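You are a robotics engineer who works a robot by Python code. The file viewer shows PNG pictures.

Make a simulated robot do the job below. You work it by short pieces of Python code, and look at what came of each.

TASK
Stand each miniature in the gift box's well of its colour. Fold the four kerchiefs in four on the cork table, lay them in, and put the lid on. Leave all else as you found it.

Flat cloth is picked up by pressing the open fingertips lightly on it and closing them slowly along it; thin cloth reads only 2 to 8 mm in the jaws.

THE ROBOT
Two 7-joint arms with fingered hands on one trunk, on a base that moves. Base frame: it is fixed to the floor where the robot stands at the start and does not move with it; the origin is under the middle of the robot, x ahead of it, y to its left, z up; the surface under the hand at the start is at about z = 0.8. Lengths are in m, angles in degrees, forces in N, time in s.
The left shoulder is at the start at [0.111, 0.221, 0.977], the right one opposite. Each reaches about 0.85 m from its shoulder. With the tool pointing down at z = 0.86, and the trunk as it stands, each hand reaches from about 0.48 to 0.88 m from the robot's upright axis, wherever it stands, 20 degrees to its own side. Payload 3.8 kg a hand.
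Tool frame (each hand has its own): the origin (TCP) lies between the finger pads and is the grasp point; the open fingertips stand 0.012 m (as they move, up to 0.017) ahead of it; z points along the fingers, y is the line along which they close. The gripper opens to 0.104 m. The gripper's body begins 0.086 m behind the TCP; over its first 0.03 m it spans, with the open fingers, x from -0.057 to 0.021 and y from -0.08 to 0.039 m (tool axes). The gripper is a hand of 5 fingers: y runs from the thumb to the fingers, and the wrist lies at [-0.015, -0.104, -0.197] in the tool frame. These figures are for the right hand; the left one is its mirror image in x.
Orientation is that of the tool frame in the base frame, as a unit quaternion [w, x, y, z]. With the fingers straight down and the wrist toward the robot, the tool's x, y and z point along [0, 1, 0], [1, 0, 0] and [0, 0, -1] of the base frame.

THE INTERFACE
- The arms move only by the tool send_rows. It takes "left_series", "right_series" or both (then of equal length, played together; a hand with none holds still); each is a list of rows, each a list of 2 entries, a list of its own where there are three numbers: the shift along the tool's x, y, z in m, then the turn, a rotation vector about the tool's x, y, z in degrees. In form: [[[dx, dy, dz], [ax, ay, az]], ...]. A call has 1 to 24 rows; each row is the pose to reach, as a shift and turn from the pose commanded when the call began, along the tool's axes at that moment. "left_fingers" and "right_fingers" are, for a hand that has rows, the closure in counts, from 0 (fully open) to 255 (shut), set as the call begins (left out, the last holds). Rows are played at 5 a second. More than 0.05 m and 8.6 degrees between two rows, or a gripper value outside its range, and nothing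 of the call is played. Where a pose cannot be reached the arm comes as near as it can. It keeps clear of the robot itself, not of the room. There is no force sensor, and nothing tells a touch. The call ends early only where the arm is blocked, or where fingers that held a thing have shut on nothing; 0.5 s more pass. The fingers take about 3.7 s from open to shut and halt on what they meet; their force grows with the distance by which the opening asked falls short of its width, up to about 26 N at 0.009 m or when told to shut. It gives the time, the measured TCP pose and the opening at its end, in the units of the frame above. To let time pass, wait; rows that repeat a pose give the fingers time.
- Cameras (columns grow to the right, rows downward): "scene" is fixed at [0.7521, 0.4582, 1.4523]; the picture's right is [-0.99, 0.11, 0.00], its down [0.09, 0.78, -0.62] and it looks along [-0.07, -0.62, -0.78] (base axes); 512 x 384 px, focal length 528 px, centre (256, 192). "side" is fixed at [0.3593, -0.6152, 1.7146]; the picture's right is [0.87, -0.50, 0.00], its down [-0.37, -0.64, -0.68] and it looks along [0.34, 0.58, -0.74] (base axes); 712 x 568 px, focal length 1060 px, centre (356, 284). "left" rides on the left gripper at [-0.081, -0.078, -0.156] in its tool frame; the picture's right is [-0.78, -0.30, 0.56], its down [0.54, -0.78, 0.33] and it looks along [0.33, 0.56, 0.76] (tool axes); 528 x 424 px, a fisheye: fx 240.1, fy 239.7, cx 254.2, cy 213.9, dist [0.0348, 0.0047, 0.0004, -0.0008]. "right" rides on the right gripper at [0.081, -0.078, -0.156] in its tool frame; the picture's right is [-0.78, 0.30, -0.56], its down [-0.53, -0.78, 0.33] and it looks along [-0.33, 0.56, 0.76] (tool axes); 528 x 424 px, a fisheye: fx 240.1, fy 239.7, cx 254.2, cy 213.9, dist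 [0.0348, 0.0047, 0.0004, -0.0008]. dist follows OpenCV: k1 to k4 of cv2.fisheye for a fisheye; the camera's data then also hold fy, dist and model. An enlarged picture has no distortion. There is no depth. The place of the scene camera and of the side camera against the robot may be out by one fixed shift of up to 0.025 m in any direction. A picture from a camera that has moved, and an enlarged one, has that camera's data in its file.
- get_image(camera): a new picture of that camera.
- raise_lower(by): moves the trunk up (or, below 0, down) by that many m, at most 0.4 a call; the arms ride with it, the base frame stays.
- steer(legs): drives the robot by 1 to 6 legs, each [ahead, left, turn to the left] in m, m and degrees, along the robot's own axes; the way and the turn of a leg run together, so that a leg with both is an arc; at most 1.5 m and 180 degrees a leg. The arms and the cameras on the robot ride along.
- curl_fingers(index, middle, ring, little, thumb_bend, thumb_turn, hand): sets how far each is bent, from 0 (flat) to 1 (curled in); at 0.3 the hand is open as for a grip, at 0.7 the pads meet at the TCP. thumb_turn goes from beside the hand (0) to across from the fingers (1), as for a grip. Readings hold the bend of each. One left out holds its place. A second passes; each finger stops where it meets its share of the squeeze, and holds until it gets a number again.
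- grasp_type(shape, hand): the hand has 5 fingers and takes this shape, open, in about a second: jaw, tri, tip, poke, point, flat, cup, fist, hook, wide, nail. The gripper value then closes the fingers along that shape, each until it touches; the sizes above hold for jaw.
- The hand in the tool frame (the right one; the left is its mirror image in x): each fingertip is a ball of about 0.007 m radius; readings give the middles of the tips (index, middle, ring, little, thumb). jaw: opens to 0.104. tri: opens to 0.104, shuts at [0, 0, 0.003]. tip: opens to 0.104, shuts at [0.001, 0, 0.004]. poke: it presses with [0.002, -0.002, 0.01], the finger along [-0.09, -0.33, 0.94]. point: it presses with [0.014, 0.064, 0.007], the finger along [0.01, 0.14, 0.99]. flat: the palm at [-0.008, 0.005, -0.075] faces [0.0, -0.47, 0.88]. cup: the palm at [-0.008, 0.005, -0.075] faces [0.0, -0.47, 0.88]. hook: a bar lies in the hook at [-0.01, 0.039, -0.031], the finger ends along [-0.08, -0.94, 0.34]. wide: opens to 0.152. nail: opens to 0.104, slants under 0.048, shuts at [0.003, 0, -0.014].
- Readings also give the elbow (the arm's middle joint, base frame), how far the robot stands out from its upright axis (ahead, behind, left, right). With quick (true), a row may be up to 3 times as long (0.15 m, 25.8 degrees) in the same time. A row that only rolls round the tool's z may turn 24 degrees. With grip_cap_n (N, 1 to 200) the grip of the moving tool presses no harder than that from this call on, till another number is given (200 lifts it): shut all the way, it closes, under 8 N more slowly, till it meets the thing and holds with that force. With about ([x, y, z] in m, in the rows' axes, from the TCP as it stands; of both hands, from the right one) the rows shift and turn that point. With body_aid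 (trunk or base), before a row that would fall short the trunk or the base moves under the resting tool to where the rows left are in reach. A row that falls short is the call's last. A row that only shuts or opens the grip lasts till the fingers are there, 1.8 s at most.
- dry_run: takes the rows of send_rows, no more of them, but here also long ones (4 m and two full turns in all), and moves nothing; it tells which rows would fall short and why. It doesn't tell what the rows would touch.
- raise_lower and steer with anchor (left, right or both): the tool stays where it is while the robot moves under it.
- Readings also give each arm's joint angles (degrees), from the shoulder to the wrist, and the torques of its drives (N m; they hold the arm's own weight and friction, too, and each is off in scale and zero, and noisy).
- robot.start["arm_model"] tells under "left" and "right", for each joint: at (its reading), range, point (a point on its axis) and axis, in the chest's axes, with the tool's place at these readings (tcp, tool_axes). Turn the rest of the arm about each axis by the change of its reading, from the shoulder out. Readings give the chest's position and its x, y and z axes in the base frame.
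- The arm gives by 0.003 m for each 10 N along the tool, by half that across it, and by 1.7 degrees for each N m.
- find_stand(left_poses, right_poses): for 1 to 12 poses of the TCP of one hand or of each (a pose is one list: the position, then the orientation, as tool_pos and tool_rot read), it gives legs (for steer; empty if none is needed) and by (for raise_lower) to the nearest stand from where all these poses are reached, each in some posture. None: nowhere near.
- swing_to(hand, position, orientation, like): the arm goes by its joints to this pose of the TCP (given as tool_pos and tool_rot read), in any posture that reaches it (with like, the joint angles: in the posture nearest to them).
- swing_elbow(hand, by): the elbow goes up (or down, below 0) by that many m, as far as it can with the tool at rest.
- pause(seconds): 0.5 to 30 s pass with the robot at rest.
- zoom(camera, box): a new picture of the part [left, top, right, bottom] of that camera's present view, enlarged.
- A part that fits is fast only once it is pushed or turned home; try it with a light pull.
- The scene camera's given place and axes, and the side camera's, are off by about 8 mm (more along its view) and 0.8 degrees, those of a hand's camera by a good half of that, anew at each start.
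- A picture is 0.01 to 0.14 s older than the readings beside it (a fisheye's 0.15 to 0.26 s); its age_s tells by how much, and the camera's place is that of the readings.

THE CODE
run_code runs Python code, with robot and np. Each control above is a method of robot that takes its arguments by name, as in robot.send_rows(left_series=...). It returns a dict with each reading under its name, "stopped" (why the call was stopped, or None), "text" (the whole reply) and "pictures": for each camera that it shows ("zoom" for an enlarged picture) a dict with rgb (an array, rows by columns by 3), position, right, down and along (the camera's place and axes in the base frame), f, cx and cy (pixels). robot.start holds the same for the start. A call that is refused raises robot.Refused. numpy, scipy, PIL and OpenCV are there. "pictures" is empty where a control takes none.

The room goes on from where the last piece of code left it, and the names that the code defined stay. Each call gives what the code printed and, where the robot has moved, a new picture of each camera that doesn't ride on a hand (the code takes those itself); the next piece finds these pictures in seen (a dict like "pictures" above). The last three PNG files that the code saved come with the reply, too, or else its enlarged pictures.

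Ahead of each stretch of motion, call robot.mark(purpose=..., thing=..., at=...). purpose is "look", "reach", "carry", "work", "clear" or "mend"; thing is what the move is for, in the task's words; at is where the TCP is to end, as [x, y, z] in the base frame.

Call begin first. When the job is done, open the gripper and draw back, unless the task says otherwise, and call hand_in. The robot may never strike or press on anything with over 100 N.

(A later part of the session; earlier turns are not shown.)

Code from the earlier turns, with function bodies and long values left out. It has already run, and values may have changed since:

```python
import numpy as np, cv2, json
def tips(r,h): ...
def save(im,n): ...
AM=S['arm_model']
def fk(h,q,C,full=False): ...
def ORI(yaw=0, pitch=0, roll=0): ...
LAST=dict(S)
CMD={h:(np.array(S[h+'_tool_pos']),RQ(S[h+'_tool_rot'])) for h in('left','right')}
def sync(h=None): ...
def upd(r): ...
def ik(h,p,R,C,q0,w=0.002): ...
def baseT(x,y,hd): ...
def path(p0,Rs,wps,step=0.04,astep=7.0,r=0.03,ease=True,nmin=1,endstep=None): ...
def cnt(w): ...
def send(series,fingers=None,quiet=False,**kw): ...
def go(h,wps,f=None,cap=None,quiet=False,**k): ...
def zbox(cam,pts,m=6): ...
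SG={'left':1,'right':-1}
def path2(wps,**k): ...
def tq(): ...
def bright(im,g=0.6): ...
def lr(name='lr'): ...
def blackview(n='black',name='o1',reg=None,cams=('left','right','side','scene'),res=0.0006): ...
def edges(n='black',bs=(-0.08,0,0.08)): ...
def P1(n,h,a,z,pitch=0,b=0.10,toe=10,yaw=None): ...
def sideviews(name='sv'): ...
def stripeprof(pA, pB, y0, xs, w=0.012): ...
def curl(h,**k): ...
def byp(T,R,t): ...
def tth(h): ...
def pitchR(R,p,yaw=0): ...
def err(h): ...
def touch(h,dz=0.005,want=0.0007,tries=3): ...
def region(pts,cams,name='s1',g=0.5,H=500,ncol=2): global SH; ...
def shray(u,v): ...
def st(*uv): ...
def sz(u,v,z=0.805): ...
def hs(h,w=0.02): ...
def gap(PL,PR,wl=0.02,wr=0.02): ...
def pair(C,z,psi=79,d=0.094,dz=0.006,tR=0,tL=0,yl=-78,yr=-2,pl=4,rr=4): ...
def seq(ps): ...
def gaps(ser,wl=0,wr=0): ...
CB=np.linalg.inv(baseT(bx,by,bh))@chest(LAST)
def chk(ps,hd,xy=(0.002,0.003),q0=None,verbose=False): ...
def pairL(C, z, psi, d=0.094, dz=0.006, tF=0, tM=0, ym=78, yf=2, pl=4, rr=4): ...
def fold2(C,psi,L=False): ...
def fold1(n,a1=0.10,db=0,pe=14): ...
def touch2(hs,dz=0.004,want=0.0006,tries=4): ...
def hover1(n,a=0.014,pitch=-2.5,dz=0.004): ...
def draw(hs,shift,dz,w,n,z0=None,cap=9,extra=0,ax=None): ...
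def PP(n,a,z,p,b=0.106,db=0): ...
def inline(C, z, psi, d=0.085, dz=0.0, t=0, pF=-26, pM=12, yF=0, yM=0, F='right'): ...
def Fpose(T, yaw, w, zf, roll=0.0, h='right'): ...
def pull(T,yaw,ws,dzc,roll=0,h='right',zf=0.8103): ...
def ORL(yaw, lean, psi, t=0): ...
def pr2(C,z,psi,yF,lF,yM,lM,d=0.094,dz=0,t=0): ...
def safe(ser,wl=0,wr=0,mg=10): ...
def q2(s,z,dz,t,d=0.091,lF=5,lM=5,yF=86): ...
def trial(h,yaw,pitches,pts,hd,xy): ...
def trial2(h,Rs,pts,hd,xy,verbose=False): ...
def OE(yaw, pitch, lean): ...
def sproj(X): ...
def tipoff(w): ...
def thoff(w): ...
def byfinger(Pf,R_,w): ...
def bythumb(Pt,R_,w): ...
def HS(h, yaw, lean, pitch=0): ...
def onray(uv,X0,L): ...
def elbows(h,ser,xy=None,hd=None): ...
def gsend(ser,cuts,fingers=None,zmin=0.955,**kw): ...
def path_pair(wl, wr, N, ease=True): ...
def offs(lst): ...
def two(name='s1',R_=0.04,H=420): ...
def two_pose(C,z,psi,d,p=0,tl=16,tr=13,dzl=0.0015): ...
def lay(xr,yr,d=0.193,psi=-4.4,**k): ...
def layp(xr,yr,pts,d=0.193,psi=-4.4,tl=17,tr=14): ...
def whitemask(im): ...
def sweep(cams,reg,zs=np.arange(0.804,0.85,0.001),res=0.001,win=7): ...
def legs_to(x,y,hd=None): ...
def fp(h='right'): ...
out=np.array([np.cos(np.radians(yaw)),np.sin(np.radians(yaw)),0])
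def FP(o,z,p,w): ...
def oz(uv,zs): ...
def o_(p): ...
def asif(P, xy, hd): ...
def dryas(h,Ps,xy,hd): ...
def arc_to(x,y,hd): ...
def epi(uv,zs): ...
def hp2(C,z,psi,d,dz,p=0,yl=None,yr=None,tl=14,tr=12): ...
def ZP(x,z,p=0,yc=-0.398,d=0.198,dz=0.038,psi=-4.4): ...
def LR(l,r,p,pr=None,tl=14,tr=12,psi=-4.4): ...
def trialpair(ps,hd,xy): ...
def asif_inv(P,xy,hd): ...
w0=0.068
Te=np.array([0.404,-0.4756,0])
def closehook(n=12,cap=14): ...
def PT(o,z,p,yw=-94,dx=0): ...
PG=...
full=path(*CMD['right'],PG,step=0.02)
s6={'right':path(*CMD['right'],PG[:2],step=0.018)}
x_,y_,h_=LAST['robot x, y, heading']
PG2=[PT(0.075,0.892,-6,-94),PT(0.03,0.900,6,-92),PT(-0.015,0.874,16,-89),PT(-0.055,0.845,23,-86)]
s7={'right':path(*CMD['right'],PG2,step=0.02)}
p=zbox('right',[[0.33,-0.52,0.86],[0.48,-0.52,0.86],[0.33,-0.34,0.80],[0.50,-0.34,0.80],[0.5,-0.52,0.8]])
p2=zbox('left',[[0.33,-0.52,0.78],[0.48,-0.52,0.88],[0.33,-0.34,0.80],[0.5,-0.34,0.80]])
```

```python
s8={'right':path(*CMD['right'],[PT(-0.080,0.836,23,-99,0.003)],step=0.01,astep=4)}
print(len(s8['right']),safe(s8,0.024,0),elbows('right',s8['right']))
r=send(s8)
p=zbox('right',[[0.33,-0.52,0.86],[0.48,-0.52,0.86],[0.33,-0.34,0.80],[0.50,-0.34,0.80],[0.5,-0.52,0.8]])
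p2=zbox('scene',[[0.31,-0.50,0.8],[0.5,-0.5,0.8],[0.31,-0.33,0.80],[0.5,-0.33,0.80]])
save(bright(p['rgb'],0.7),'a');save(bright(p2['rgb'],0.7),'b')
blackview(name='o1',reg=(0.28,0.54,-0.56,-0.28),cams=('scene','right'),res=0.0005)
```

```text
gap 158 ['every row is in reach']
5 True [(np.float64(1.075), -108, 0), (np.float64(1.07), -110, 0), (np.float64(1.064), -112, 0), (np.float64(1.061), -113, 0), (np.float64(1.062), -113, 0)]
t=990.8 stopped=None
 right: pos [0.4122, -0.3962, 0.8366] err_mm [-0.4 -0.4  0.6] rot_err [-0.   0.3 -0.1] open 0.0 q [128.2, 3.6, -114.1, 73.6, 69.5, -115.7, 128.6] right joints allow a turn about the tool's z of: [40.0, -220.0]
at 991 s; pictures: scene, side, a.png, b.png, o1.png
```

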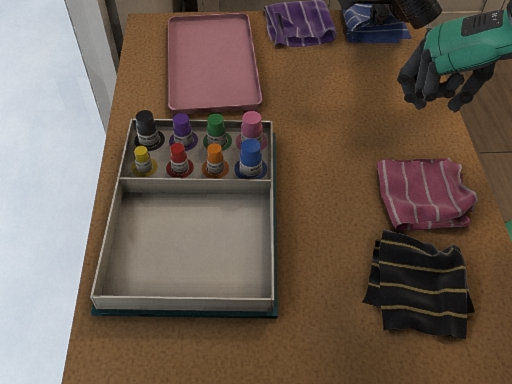

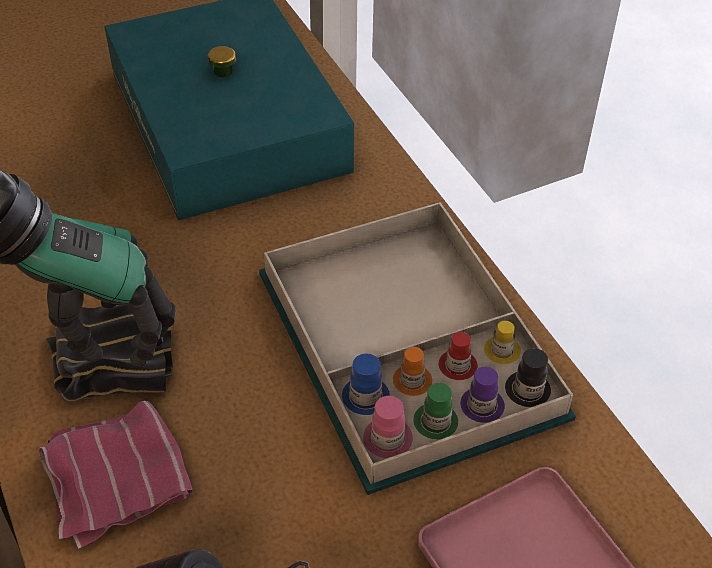

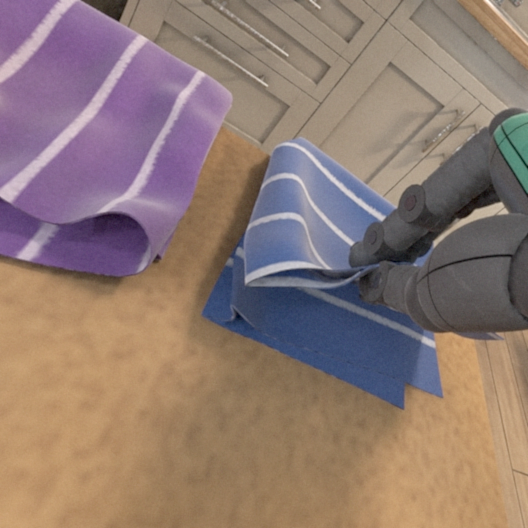

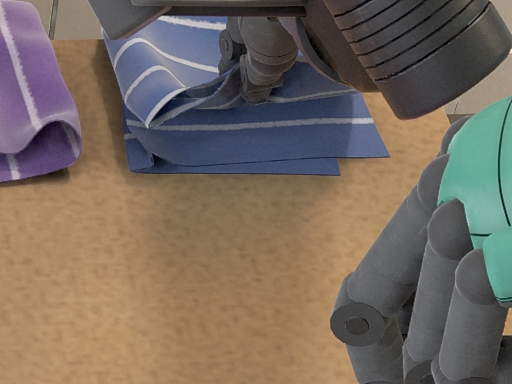

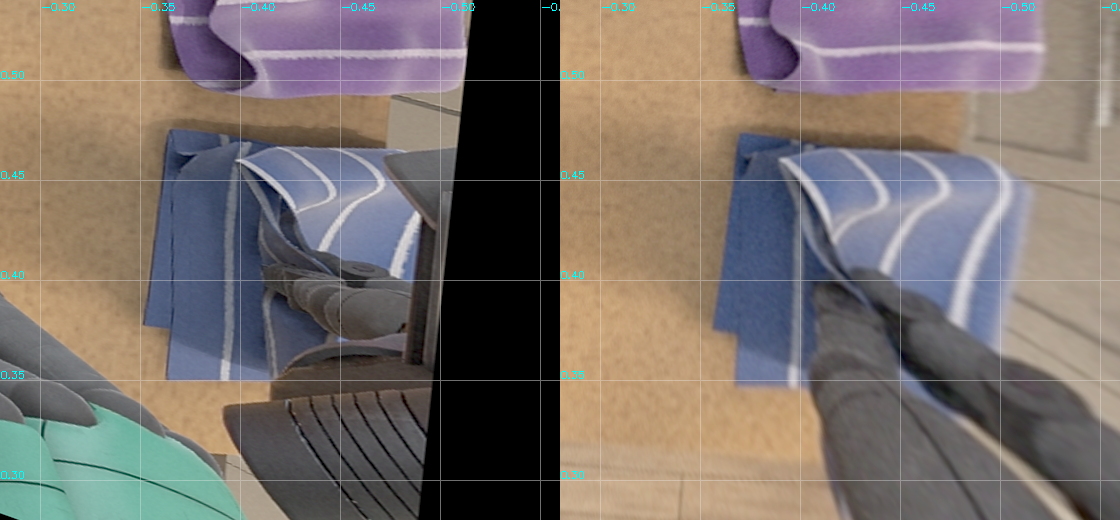

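```python
s9={'right':path(*CMD['right'],[PT(-0.116,0.834,22,-90,0.004)],step=0.008,astep=4,ease=False)}
print(len(s9['right']),safe(s9,0.024,0.014),elbows('right',s9['right']))
robot.mark(purpose='clear',thing='blue kerchief',at=s9['right'][-1][0].round(3).tolist())
if safe(s9,0.024,0.014):
    r=send(s9,{'right':cnt(0.014)})
p=zbox('right',[[0.33,-0.52,0.86],[0.48,-0.52,0.86],[0.33,-0.34,0.80],[0.50,-0.34,0.80],[0.5,-0.52,0.8]])
p2=zbox('scene',[[0.31,-0.50,0.8],[0.5,-0.5,0.8],[0.31,-0.33,0.80],[0.5,-0.33,0.80]])
save(bright(p['rgb'],0.7),'a');save(bright(p2['rgb'],0.7),'b')
blackview(name='o1',reg=(0.28,0.54,-0.56,-0.28),cams=('scene','right'),res=0.0005)
```

```text
gap 139 ['every row is in reach']
5 True [(np.float64(1.062), -113, 0), (np.float64(1.063), -113, 0), (np.float64(1.065), -112, 0), (np.float64(1.066), -112, 0), (np.float64(1.068), -111, 0)]
gap 139 ['every row is in reach']
t=992.4 stopped=None
 right: pos [0.415, -0.3598, 0.8346] err_mm [-1.1  0.1  0.6] rot_err [ 0.1  0.2 -0. ] open 0.0148 q [130.2, 3.4, -113.4, 80.8, 69.4, -112.4, 128.5] right joints allow a turn about the tool's z of: [60.0, -220.0]
at 992 s; pictures: scene, side, a.png, b.png, o1.png
```

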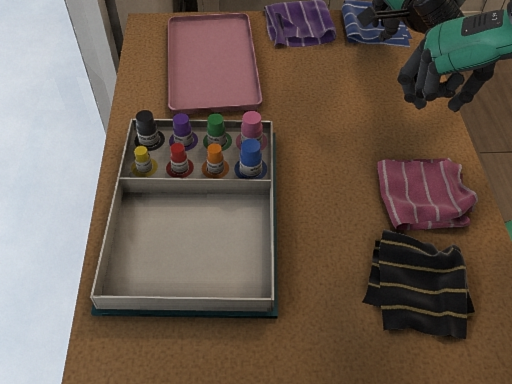

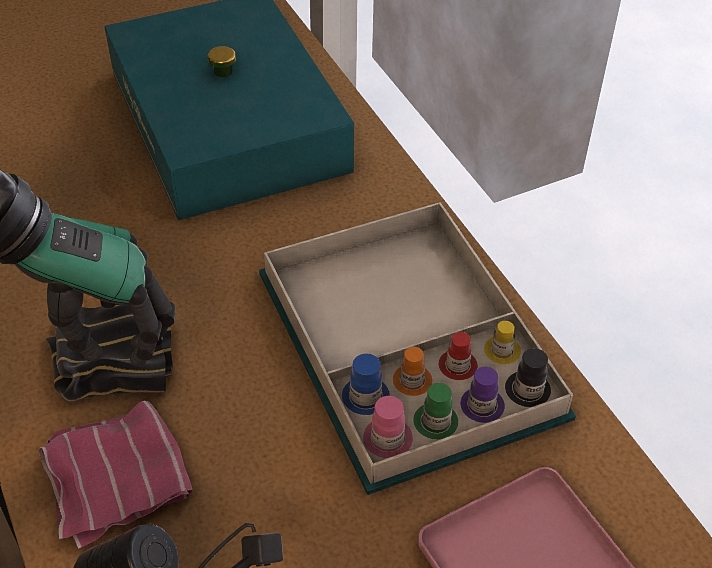

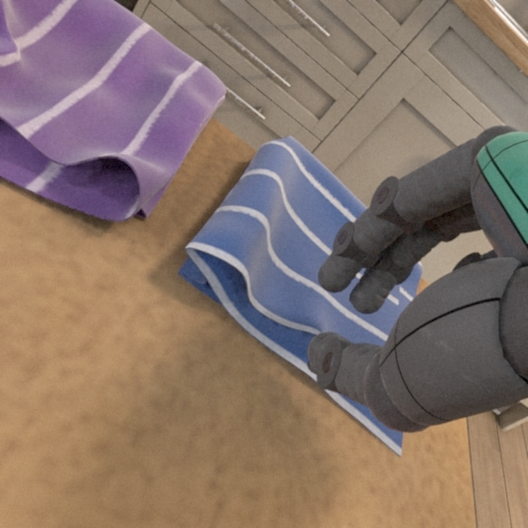

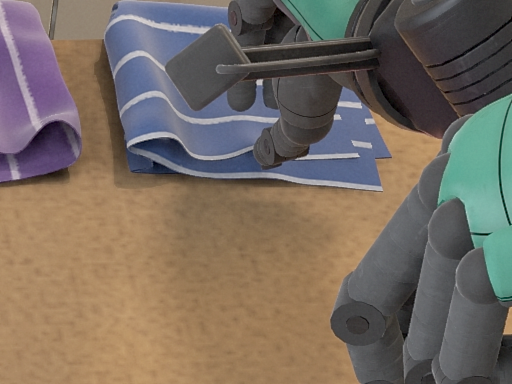

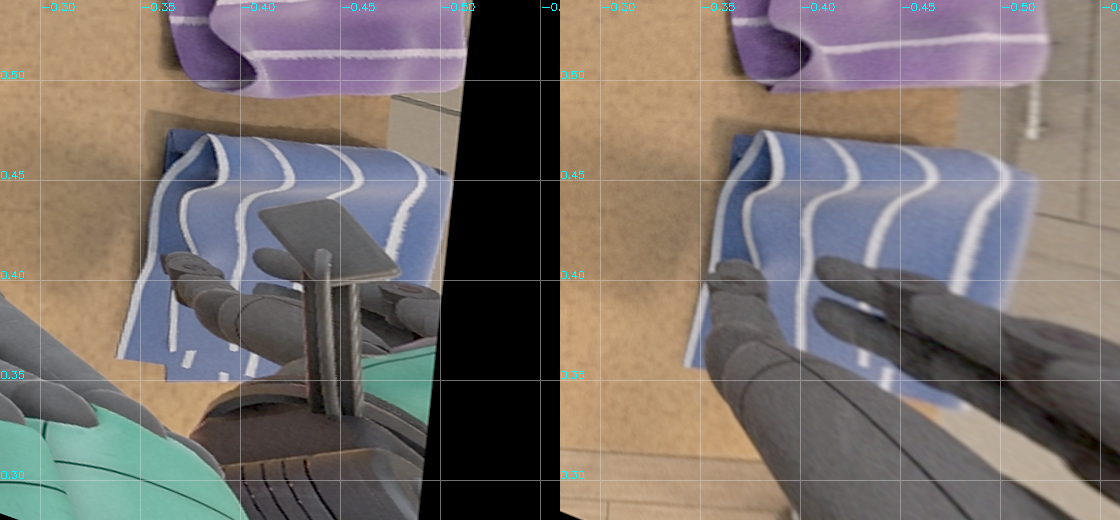

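```python
print(np.round(AM['right']['point'],3), np.round(AM['right']['tcp'],3))
for hd_,xy_ in ((0,(0.0,0.0)),(10,(-0.01,0.0)),(20,(-0.025,0.02)),(30,(-0.03,0.0))):
    for p in (0,-10,-20,-30):
        o=[]
        for x in (0.80,0.82,0.84,0.86):
            C=baseT(xy_[0],xy_[1],hd_)@CB;q=np.array([125.,68,-73,70,95,-70,8])
            for P in path(np.array([0.6,0.0,0.9]),ORI(-7,0),[(np.array([x,0.06,0.83]),ORI(-7,p))]): q,e,a=ik('right',P[0],P[1],C,q)
            o.append((round(e*1000),int(q[3])))
        print(hd_,p,o)
```

```text
[[ 0.04  -0.152  0.   ]
 [ 0.04  -0.221  0.   ]
 [ 0.076 -0.3    0.015]
 [ 0.175 -0.472  0.071]
 [ 0.205 -0.391  0.137]
 [ 0.229 -0.193  0.237]
 [ 0.276 -0.193  0.208]] [ 0.397 -0.177  0.09 ]
0 0 [(20, 10), (32, 10), (45, 10), (58, 10)]
0 -10 [(40, 10), (52, 10), (65, 10), (78, 10)]
0 -20 [(61, 10), (73, 10), (86, 10), (98, 10)]
0 -30 [(83, 10), (95, 10), (107, 10), (119, 10)]
10 0 [(0, 25), (9, 10), (22, 10), (34, 10)]
10 -10 [(18, 10), (30, 10), (42, 10), (55, 10)]
10 -20 [(39, 10), (51, 10), (64, 10), (76, 10)]
10 -30 [(61, 10), (73, 10), (86, 10), (98, 10)]
20 0 [(0, 52), (0, 41), (0, 21), (11, 10)]
20 -10 [(0, 28), (8, 10), (20, 10), (33, 10)]
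20 -20 [(18, 10), (30, 10), (43, 10), (55, 10)]
20 -30 [(41, 10), (53, 10), (65, 10), (78, 10)]
30 0 [(0, 64), (0, 55), (0, 45), (0, 30)]
30 -10 [(0, 47), (0, 34), (4, 11), (16, 10)]
30 -20 [(2, 11), (14, 10), (26, 10), (39, 10)]
30 -30 [(25, 10), (37, 10), (49, 10), (62, 10)]
at 992 s; pictures: none, as the robot has not moved
```

```python
robot.mark(purpose='reach',thing='blue kerchief',at=[0.41,-0.47,0.825])
Te=np.array([0.408,-0.4759,0])
sA=path(*CMD['right'],[(CMD['right'][0]+[0,-0.005,0.045],ORI(-91,14)),PT(0.0,0.90,-15),FP(0.062,0.835,-36,w0)],step=0.025)
print(len(sA),safe({'right':sA},0.024,w0),elbows('right',sA)[::3])
r=send({'right':sA[:3]},quiet=True)
r=send({'right':sA[3:]},{'right':cnt(w0)})
region([[0.32,-0.52,0.8],[0.49,-0.52,0.8],[0.32,-0.33,0.80],[0.49,-0.33,0.80],[0.49,-0.5,0.84]],('right','left','scene'),'s1',0.7,H=520)
```

```text
gap 142 ['every row is in reach']
11 True [(np.float64(1.071), -112, 0), (np.float64(1.083), -107, 0), (np.float64(1.068), -102, 0), (np.float64(1.037), -98, 0)]
t=995.5 stopped=None
 right: pos [0.4058, -0.5071, 0.8623] err_mm [-0.  -0.1 -0. ] rot_err [0.2 0.2 0.1] open 0.0683 q [125.0, 28.6, -99.1, 52.0, 100.5, -96.2, 87.9] right joints allow a turn about the tool's z of: [20.0, -130.0]
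at 996 s; pictures: scene, side, s1.png
```

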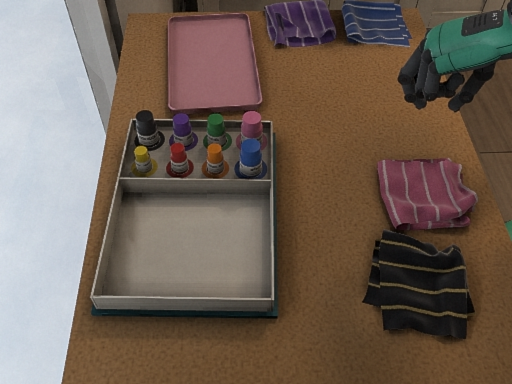

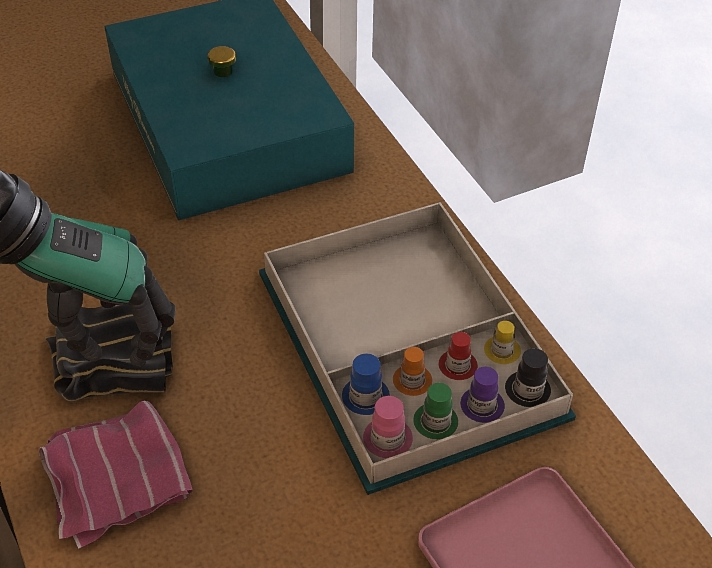

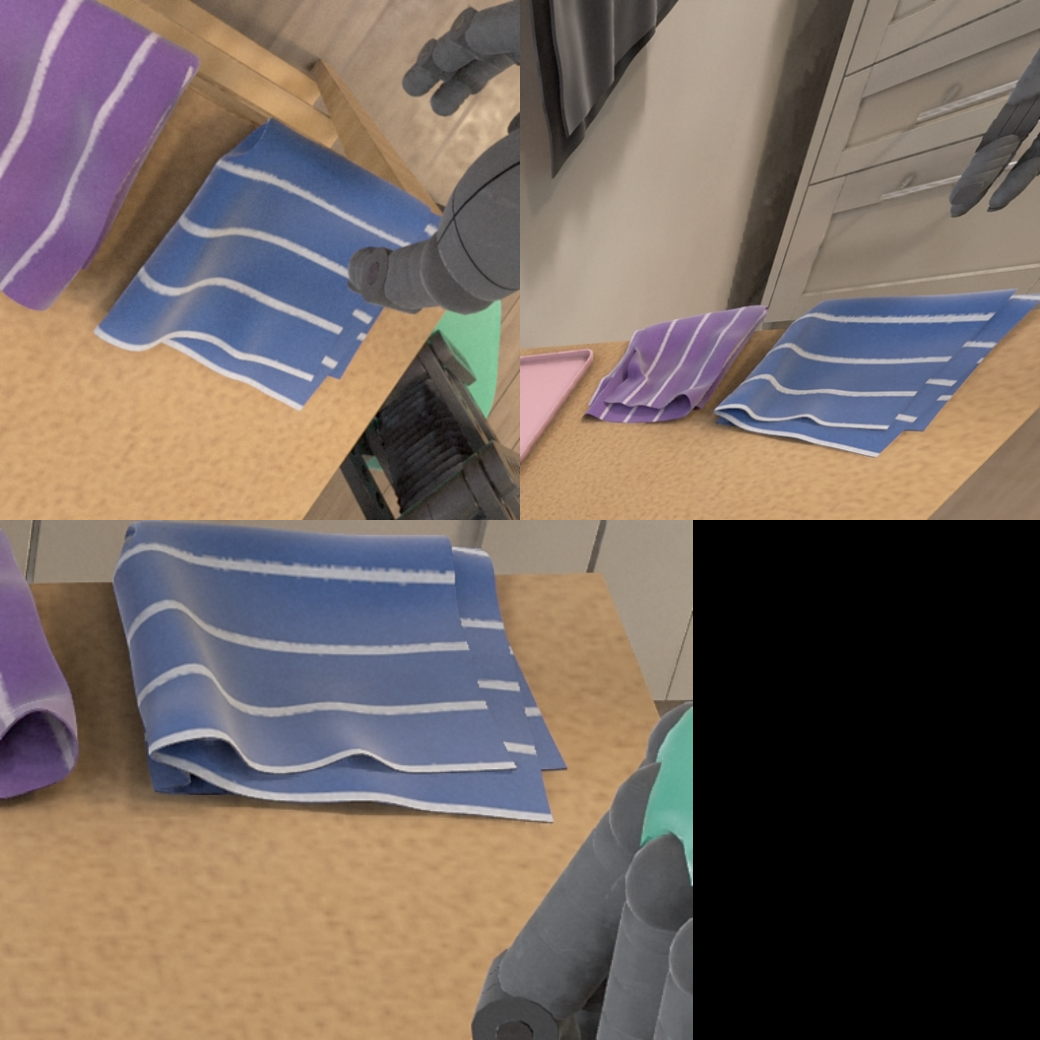

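```python
print('outer near',st((1017,289),(449,537)))
print('inner near',st((441,214),(487,551)))
print('far',st((268,120),(131,526)))
print('stripe1 near',st((994,314),(454,578),(405,243)))
print('corner ply3',st((302,408),(879,455),(551,820)))
print('corner ply4',st((311,378),(887,427),(514,766)))
print('table corner',sz(603,573,0.804),sz(100,583,0.804))
```

```text
outer near (array([ 0.3603, -0.465 ,  0.8181]), [np.float64(0.5), np.float64(0.5)])
inner near (array([ 0.3414, -0.4816,  0.8009]), [np.float64(1.9), np.float64(1.9)])
far (array([ 0.4575, -0.4886,  0.8142]), [np.float64(0.1), np.float64(0.1)])
stripe1 near (array([ 0.359 , -0.4593,  0.8075]), [np.float64(2.3), np.float64(0.9), np.float64(1.5)])
corner ply3 (array([ 0.3583, -0.3438,  0.8011]), [np.float64(3.5), np.float64(2.9), np.float64(0.6)])
corner ply4 (array([ 0.365 , -0.3654,  0.8049]), [np.float64(3.1), np.float64(3.2), np.float64(0.1)])
table corner [ 0.3075 -0.4624  0.804 ] [ 0.4692 -0.4739  0.804 ]
at 996 s; pictures: none, as the robot has not moved
```

```python
Te=np.array([0.413,-0.4762,0]);yaw=-95
UH=[FP(0.05,0.795,-40,w0),FP(0.035,0.775,-44,w0),FP(0.0100,0.778,-44,w0),FP(0.0088,0.803,-40,w0),FP(0.0075,0.8105,-36,w0)]
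s5={'right':path(*CMD['right'],UH[:3],step=0.018,r=0.012)+path(*UH[2],UH[3:],step=0.010,r=0.005)}
print(len(s5['right']),safe(s5,0.024,w0))
r=send(s5)
print(tips(LAST,'right').round(4))
region([[0.34,-0.51,0.8],[0.48,-0.51,0.8],[0.34,-0.40,0.80],[0.48,-0.40,0.80],[0.48,-0.5,0.85]],('right','left','scene'),'s1',0.7,H=480)
```

```text
gap 383 ['every row is in reach']
12 True
t=998.6 stopped=None
 right: pos [0.415, -0.4533, 0.8385] err_mm [-0.2 -0.3  0.7] rot_err [-0.2  0.3  0. ] open 0.0683 q [124.5, 28.5, -99.8, 62.1, 100.9, -93.2, 98.9] right joints allow a turn about the tool's z of: [30.0, -150.0]
[[ 0.4215 -0.4843  0.8113]
 [ 0.4043 -0.4831  0.8111]
 [ 0.3883 -0.4785  0.8886]
 [ 0.3764 -0.4796  0.8934]
 [ 0.4187 -0.4174  0.8606]]
at 999 s; pictures: scene, side, s1.png
```

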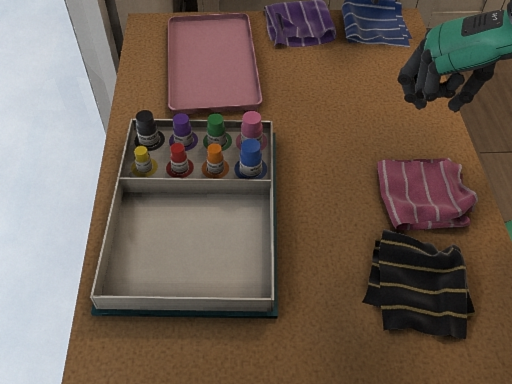

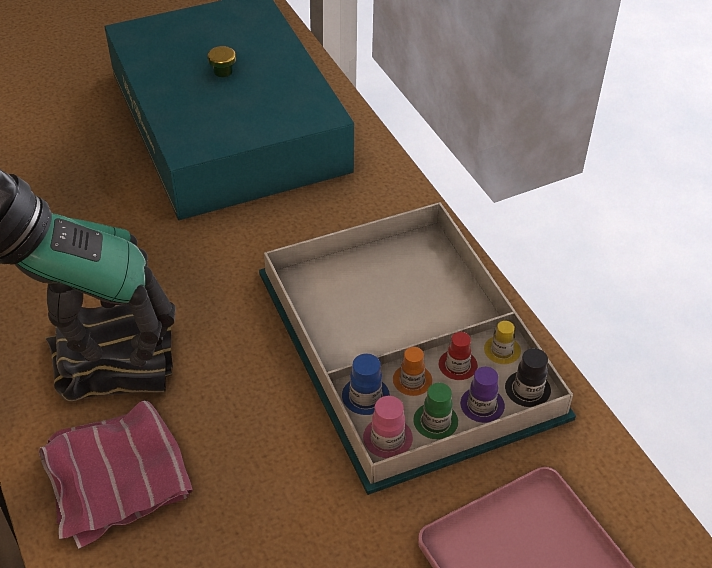

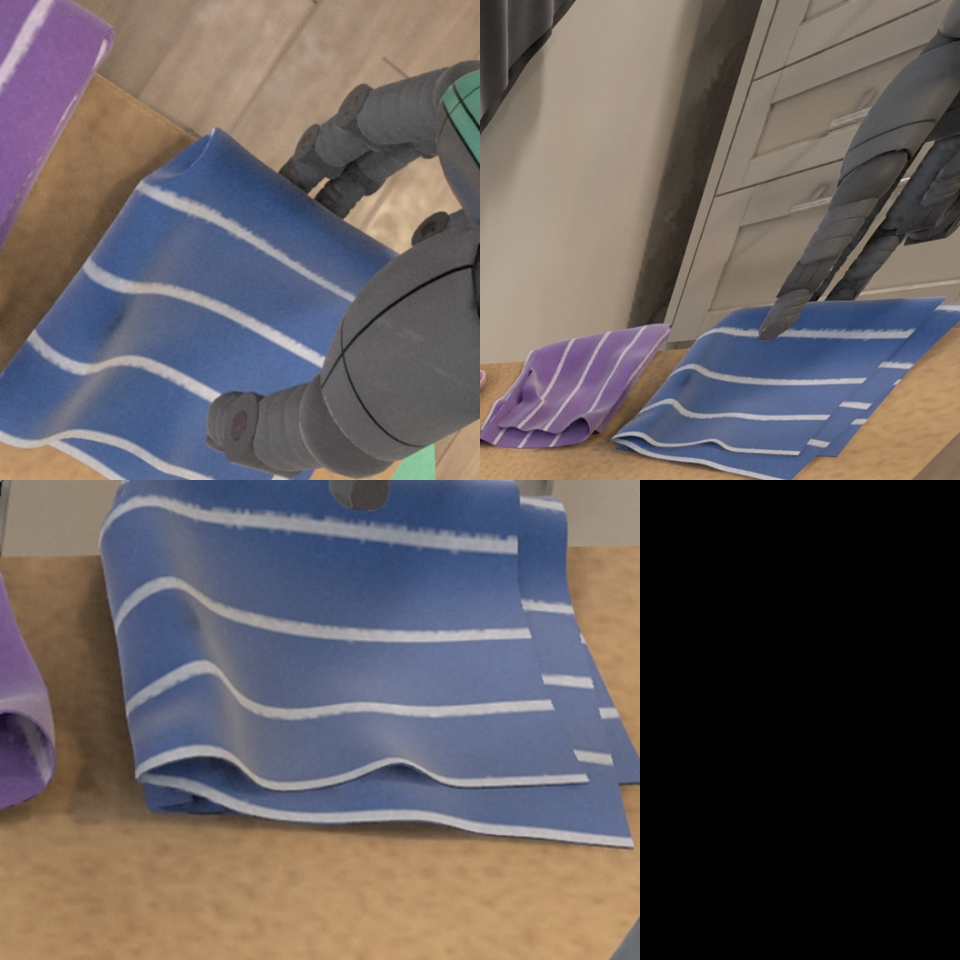

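```python
w1=0.014;n=11;s=[]
for k in range(1,n+1):
    t=min(1,k/10);w=w0+(w1-w0)*t
    s.append(FP(0.0075-0.001*t,0.8105+0.002*t,-36+26*t,w))
print((s[-1][0]+s[-1][1].apply(thoff(w1))).round(4))
r=send({'right':s},{'right':cnt(w1)},grip_cap_n=14)
print(tips(LAST,'right').round(4))
region([[0.34,-0.51,0.8],[0.48,-0.51,0.8],[0.34,-0.40,0.80],[0.48,-0.40,0.80],[0.48,-0.5,0.85]],('right','left'),'s1',0.7,H=520)
```

```text
[ 0.415  -0.4545  0.819 ]
t=1001.2 stopped=None
 right: pos [0.4134, -0.4703, 0.8192] err_mm [-0.3 -0.7  0.3] rot_err [-0.   0.1 -0.1] open 0.0101 q [129.4, 24.0, -110.4, 72.3, 84.8, -93.4, 111.0] right joints allow a turn about the tool's z of: [40.0, -170.0]
[[ 0.4225 -0.4802  0.814 ]
 [ 0.4038 -0.4786  0.8143]
 [ 0.3882 -0.4724  0.8794]
 [ 0.3773 -0.4704  0.886 ]
 [ 0.4149 -0.4579  0.8191]]
at 1001 s; pictures: scene, side, s1.png
```

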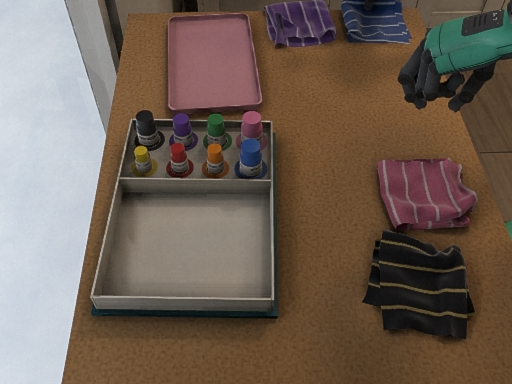

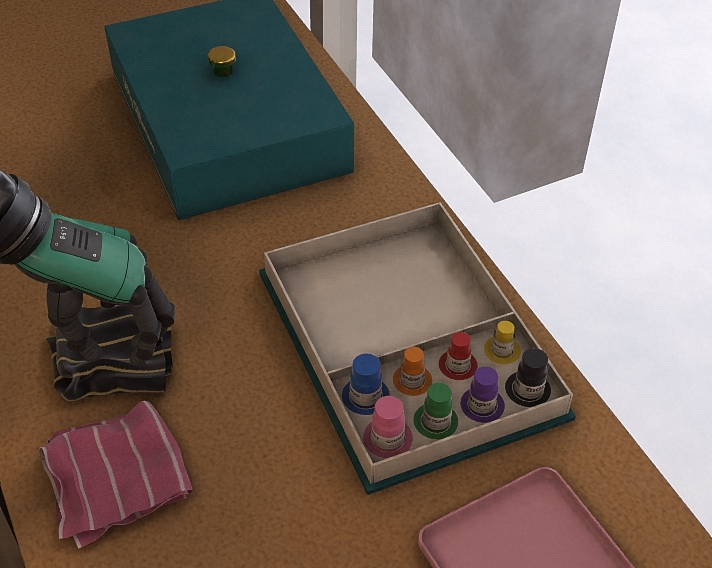

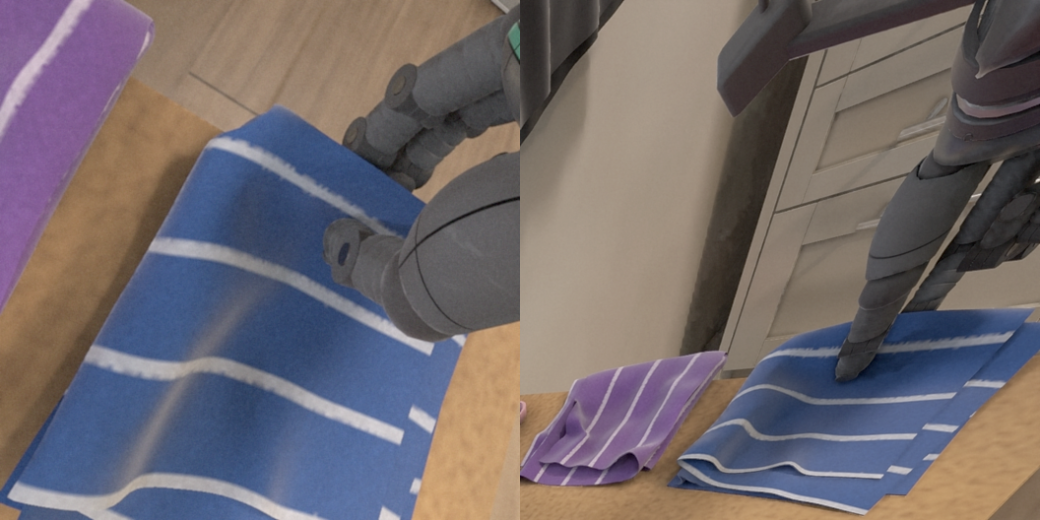

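```python
p,R_=CMD['right'];d_=R_.apply([0,-1,0]);d_[2]=0;d_/=np.linalg.norm(d_)
s=[(p+d_*0.004*k/3+[0,0,-0.0005*k/3],R_) for k in (1,2,3,3)]
r=send({'right':s},{'right':255},grip_cap_n=16)
robot.mark(purpose='carry',thing='blue kerchief',at=[0.74,0.06,0.835])
p=CMD['right'][0]
r=go('right',[(p+[0,0.004,0.02],ORI(-95,-8)),(p+[0.002,0.02,0.065],ORI(-95,-4))],step=0.015)
region([[0.33,-0.50,0.8],[0.48,-0.50,0.8],[0.33,-0.34,0.80],[0.48,-0.34,0.80],[0.48,-0.48,0.91],[0.34,-0.48,0.91]],('right','left','scene'),'s1',0.7,H=520)
```

```text
t=1002.6 stopped=None
 right: pos [0.4136, -0.4662, 0.8191] err_mm [-0.4 -0.5  0.7] rot_err [-0.   0.1 -0.1] open 0.007 q [129.3, 23.7, -110.2, 72.6, 84.9, -93.6, 111.5] right joints allow a turn about the tool's z of: [40.0, -170.0]
t=1004.2 stopped=None
 right: pos [0.4161, -0.4457, 0.8839] err_mm [ 0.1 -0.   0.5] rot_err [ 0.1  0.2 -0.2] open 0.002 q [136.2, 18.9, -110.1, 71.6, 85.9, -100.7, 111.8] right joints allow a turn about the tool's z of: [40.0, -180.0]
at 1004 s; pictures: scene, side, s1.png
```

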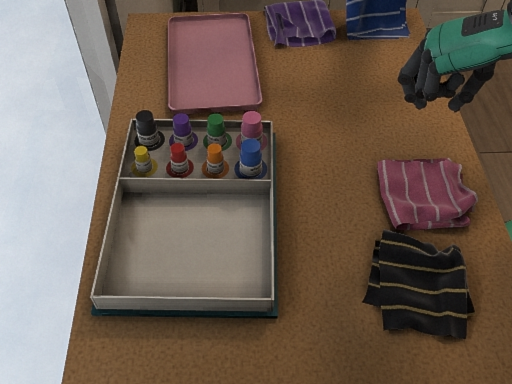

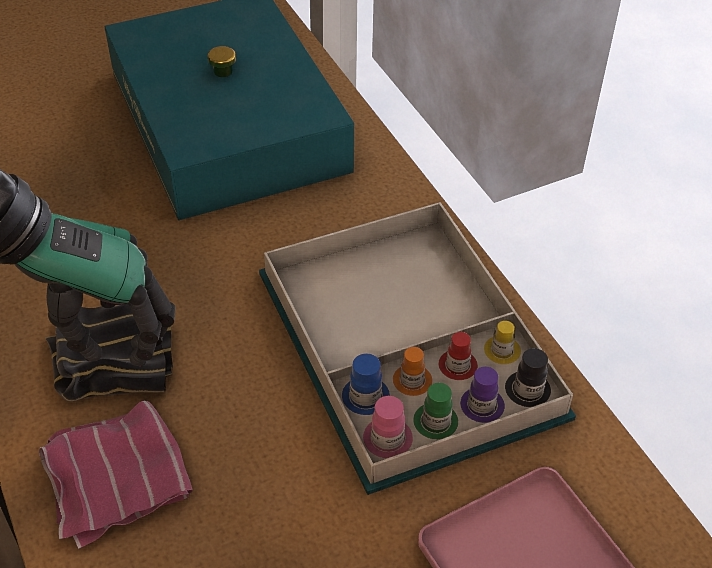

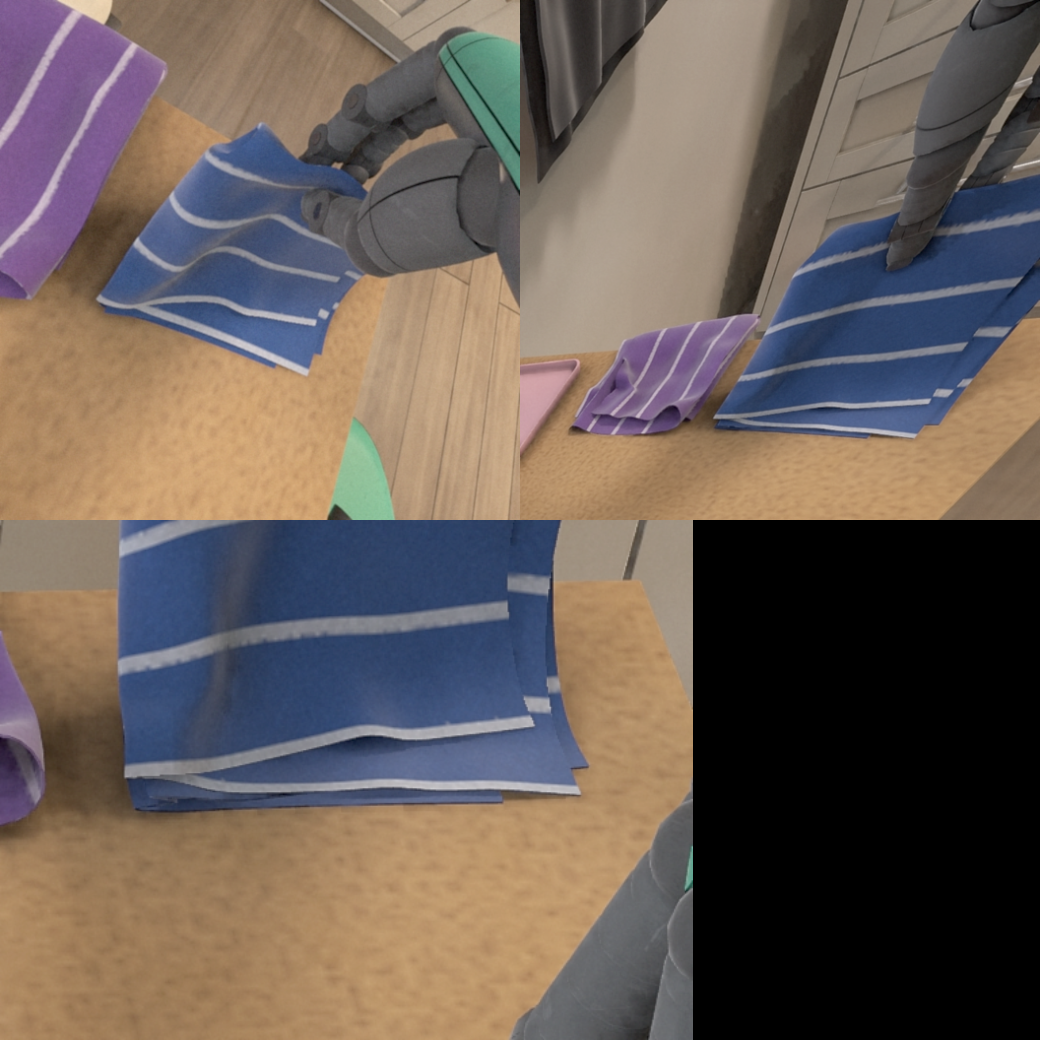

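```python
print({k:v for k,v in LAST.items() if 'out' in k or 'chest' in k or 'trunk' in k or 'robot' in k})
BO=np.array([0.691,0.176]);bu=np.array([np.cos(np.radians(-7.2)),np.sin(np.radians(-7.2))]);bv=np.array([-bu[1],bu[0]])
def BX(a,b,z): return np.r_[BO+bu*a-bv*b,z]   # a: from near wall (outer), b: from left wall (outer)
def toB(p): d=np.asarray(p)[...,:2]-BO;return np.stack([d@bu,-d@bv,np.asarray(p)[...,2]],-1)
print(toB(np.array([[0.654,-0.129,0],[0.874,-0.157,0],[0.912,0.1485,0]])).round(4))
blackview(name='o1',reg=(0.62,0.95,-0.19,0.21),cams=('side','scene'),res=0.0007)
region([BX(0,0,0.80),BX(0.223,0,0.80),BX(0,0.31,0.80),BX(0.223,0.31,0.85),BX(0.223,0,0.85),BX(0,0,0.85)],('side','scene'),'s1',0.8,H=620)
```

```text
{'trunk travel left (down, up)': [-0.082, 0.374], 'robot x, y, heading': [-0.0944, -0.0045, -29.0], 'stands out': [0.7, 0.36, 0.57, 0.37], 'chest position': [-0.0317, -0.0376, 0.9913], 'chest axes': [[0.8175, -0.4515, -0.3575], [0.4834, 0.8754, -0.0002], [0.313, -0.1727, 0.9339]], "right joints allow a turn about the tool's z of": [40.0, -180.0], "left joints allow a turn about the tool's z of": [130.0, -70.0], 'right hand out of reach, approached as far as the arm can': 'row 9 (row 9: the arm is stretched; short by 0.003 m and 6.0 degrees)', 'left hand out of reach, approached as far as the arm can': 'row 1'}
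[[ 0.0015  0.3072  0.    ]
 [ 0.2233  0.3074  0.    ]
 [ 0.2227 -0.0004  0.    ]]
at 1004 s; pictures: o1.png, s1.png
```

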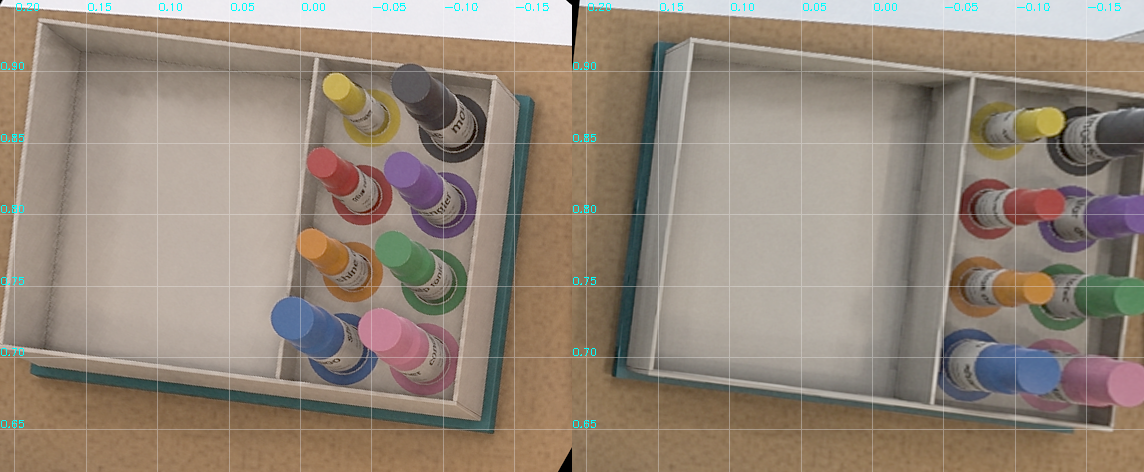

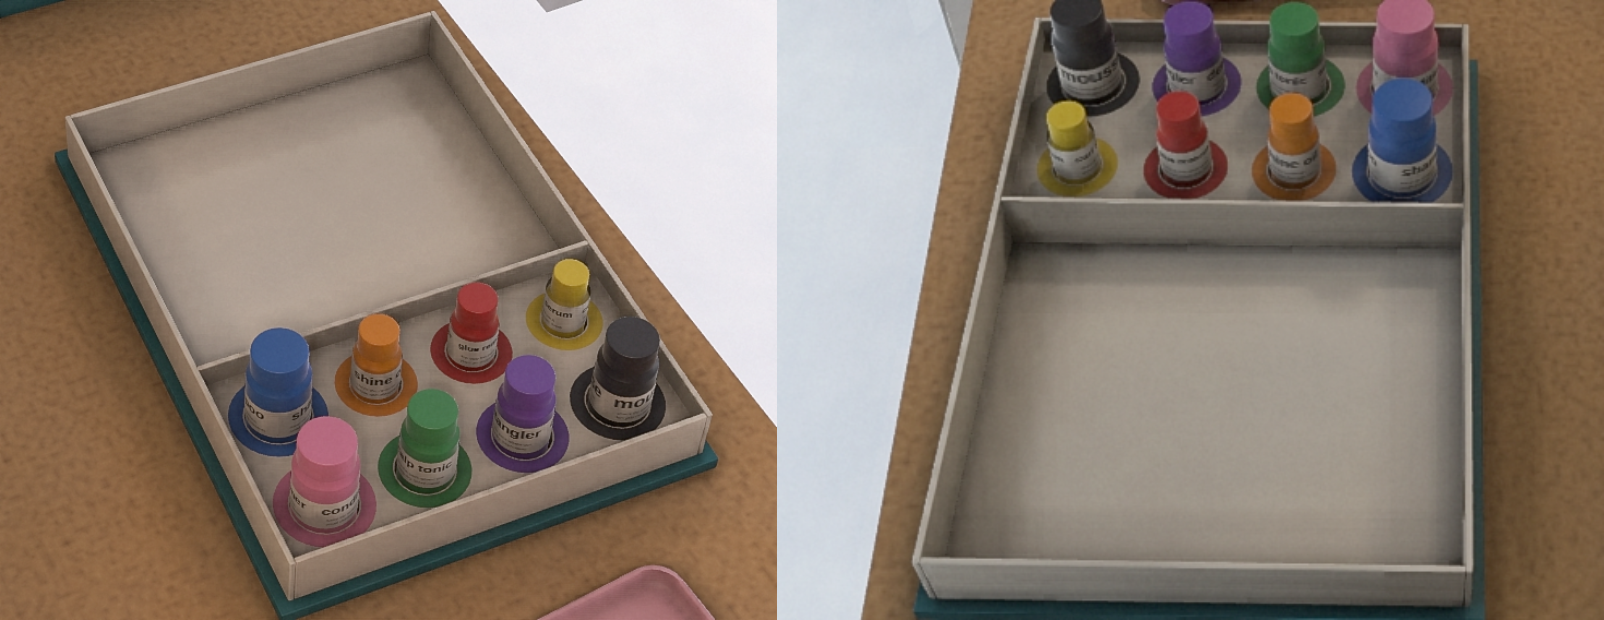

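```python
for n_,uv in (('div near',((200,369),(1462,205))),('div far',((586,242),(1002,199))),('nl',((68,119),(1470,569))),('fl',((434,13),(916,561))),('fr',((709,413),(1036,19))),('nr',((292,566),(1466,26)))):
    X,e=st(*uv);print(n_,X,e,toB(X).round(4))
def boxgap(P,w,h='right'):
    S,rr=hs(h,w);Q=toB(P[0]+P[1].apply(S))
    bx=[((0,0.004),(0,0.307),(0.8,0.843)),((0.219,0.223),(0,0.307),(0.8,0.843)),((0,0.223),(0,0.004),(0.8,0.843)),((0,0.223),(0.19,0.307),(0.8,0.843)),((0.008,0.215),(0.203,0.30),(0.8,0.882))]
    best=(9,)
    for k,b in enumerate(bx):
        b=np.array(b);d=np.linalg.norm(np.maximum(0,np.maximum(b[:,0]-Q,Q-b[:,1])),axis=1)-rr
        if d.min()<best[0]: best=(d.min(),k,int(d.argmin()))
    return round(best[0]*1000),best[1],best[2]
def BP(a,b,z,p,yw=-7.2): return (BX(a,b,z),ORI(yw,p,0))
b0=0.078
LAY=[BP(0.20,b0,0.975,22),BP(0.20,b0,0.925,25),BP(0.172,b0,0.913,26),BP(0.135,b0,0.885,24),BP(0.10,b0,0.850,19),BP(0.088,b0,0.834,15)]
print([boxgap(P,0) for P in LAY],boxgap(BP(0.062,b0,0.838,8),0.02))
for hd_,xy_ in ((10,(-0.015,0.0)),(15,(-0.02,0.01)),(20,(-0.025,0.02))):
    q=np.array([125.,68,-73,70,95,-70,8]);C=baseT(xy_[0],xy_[1],hd_)@CB;o=[]
    for P in path(np.array([0.6,0.0,0.95]),ORI(-7,0),LAY,step=0.03):
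        q,e,a=ik('right',P[0],P[1],C,q);o.append((round(e*1000),int(q[3]),int(q[5]),round(fk('right',q,C,True)[1][3][2],2)))
    print(hd_,o[6::2])
```

```text
div near [ 0.672  -0.0111  0.8428] [np.float64(0.1), np.float64(0.1)] [0.0046 0.188  0.8428]
div far [ 0.8857 -0.037   0.8435] [np.float64(0.2), np.float64(0.2)] [0.2199 0.1869 0.8435]
nl [0.6923 0.1744 0.8429] [np.float64(0.2), np.float64(0.2)] [0.0015 0.0014 0.8429]
fl [0.9112 0.1474 0.8434] [np.float64(0.3), np.float64(0.3)] [0.222  0.0008 0.8434]
fr [ 0.8738 -0.1561  0.8434] [np.float64(0.6), np.float64(0.6)] [0.223  0.3066 0.8434]
nr [ 0.6545 -0.1303  0.841 ] [np.float64(0.1), np.float64(0.1)] [0.0022 0.3085 0.841 ]
[(120, 1, 18), (71, 1, 18), (72, 1, 5), (69, 2, 0), (42, 0, 20), (27, 0, 20)] (10, 0, 19)
10 [(0, 54, -74, np.float64(1.06)), (0, 20, -62, np.float64(1.05)), (20, 10, -51, np.float64(1.03)), (0, 28, -54, np.float64(1.02)), (0, 52, -63, np.float64(1.03)), (0, 59, -67, np.float64(1.02))]
15 [(0, 63, -77, np.float64(1.06)), (0, 41, -67, np.float64(1.05)), (5, 10, -52, np.float64(1.03)), (0, 45, -60, np.float64(1.02)), (0, 62, -67, np.float64(1.02)), (0, 68, -71, np.float64(1.01))]
20 [(0, 71, -80, np.float64(1.05)), (0, 53, -71, np.float64(1.05)), (0, 33, -59, np.float64(1.04)), (0, 56, -64, np.float64(1.02)), (0, 70, -70, np.float64(1.01)), (0, 76, -74, np.float64(1.0))]
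at 1004 s; pictures: none, as the robot has not moved
```

```python
p=CMD['right'][0]
r=go('right',[(p+[0.002,0.035,0.06],ORI(-94,0)),(np.array([0.44,-0.385,1.0]),ORI(-58,8))],step=0.02)
region([[0.36,-0.46,0.87],[0.52,-0.46,0.87],[0.36,-0.32,0.87],[0.52,-0.32,0.87],[0.52,-0.40,1.04],[0.36,-0.38,1.04]],('right','left'),'s1',0.7,H=520)
```

```text
t=1007.1 stopped=None
 right: pos [0.4402, -0.3849, 1.0001] err_mm [0.2 0.1 0.1] rot_err [ 0.  -0.1  0.1] open 0.002 q [147.4, 19.7, -104.6, 82.0, 78.9, -91.4, 85.9] right joints allow a turn about the tool's z of: [60.0, -140.0]
at 1008 s; pictures: scene, side, s1.png
```

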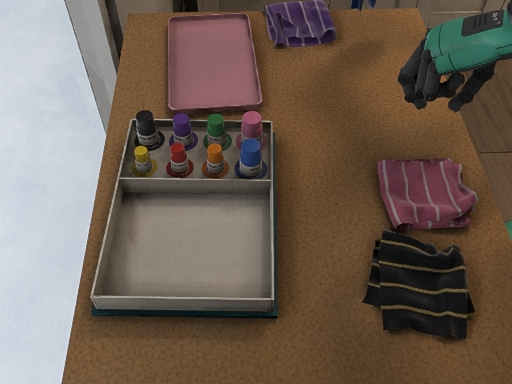

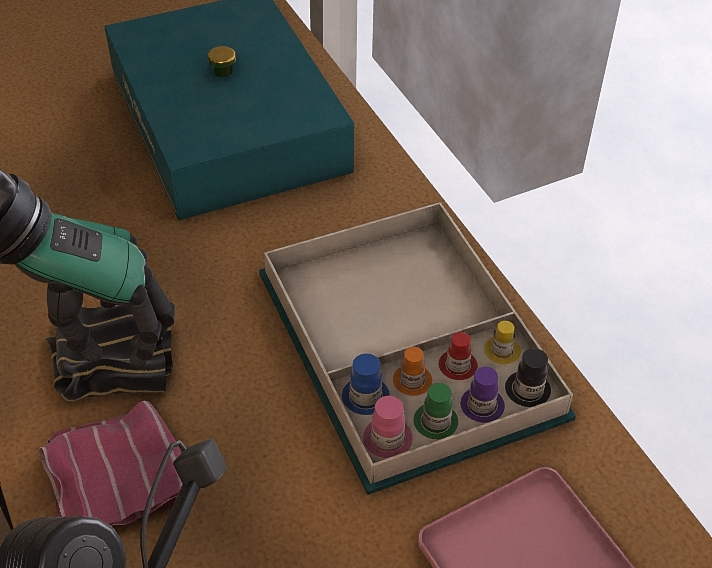

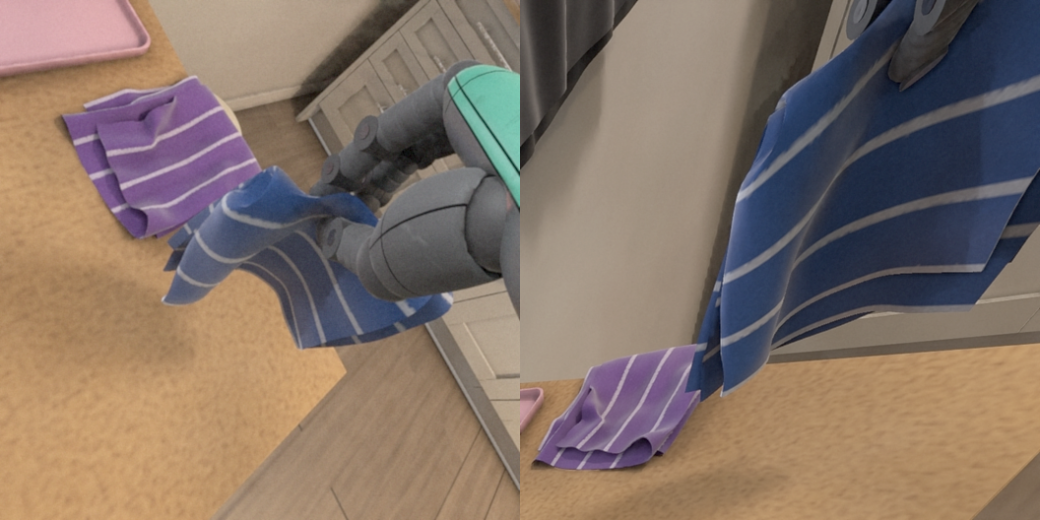

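```python
r=upd(robot.steer(legs=[arc_to(-0.025,0.02,20)]));sync();print(r['stopped'],LAST['robot x, y, heading'],{h:CMD[h][0] for h in SG})
sB={'right':path(*CMD['right'],[BP(0.10,b0,0.99,16),BP(0.192,b0,0.955,22)],step=0.03)}
print(safe(sB,0.024,0),elbows('right',sB['right']))
if not r['stopped'] and safe(sB,0.024,0): r=send(sB)
c=CMD['right'][0]
region([c+[dx,dy,dz] for dx in(-0.06,0.05) for dy in(-0.09,0.09) for dz in(-0.14,0.04)],('side','scene','right'),'s1',0.7,H=520)
```

```text
None [-0.0289, 0.0209, 19.8] {'left': array([0.3417, 0.4494, 0.9905]), 'right': array([0.6137, 0.1728, 1.0003])}
gap 186 ['every row is in reach']
True [(np.float64(1.139), -89, 0), (np.float64(1.134), -86, 0), (np.float64(1.129), -83, 0), (np.float64(1.123), -80, 0), (np.float64(1.117), -77, 0), (np.float64(1.11), -74, 0), (np.float64(1.102), -70, 0), (np.float64(1.091), -66, 0), (np.float64(1.077), -61, 0), (np.float64(1.064), -57, 0), (np.float64(1.057), -55, 0)]
gap 186 ['every row is in reach']
t=1014.7 stopped=None
 right: pos [0.8711, 0.0756, 0.9551] err_mm [-0.6  1.   0.1] rot_err [-0.  0.  0.] open 0.0016 q [129.4, 15.8, -110.5, 37.4, 65.0, -57.2, 59.3] right joints allow a turn about the tool's z of: [10.0, -50.0]
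at 1015 s; pictures: scene, side, s1.png
```

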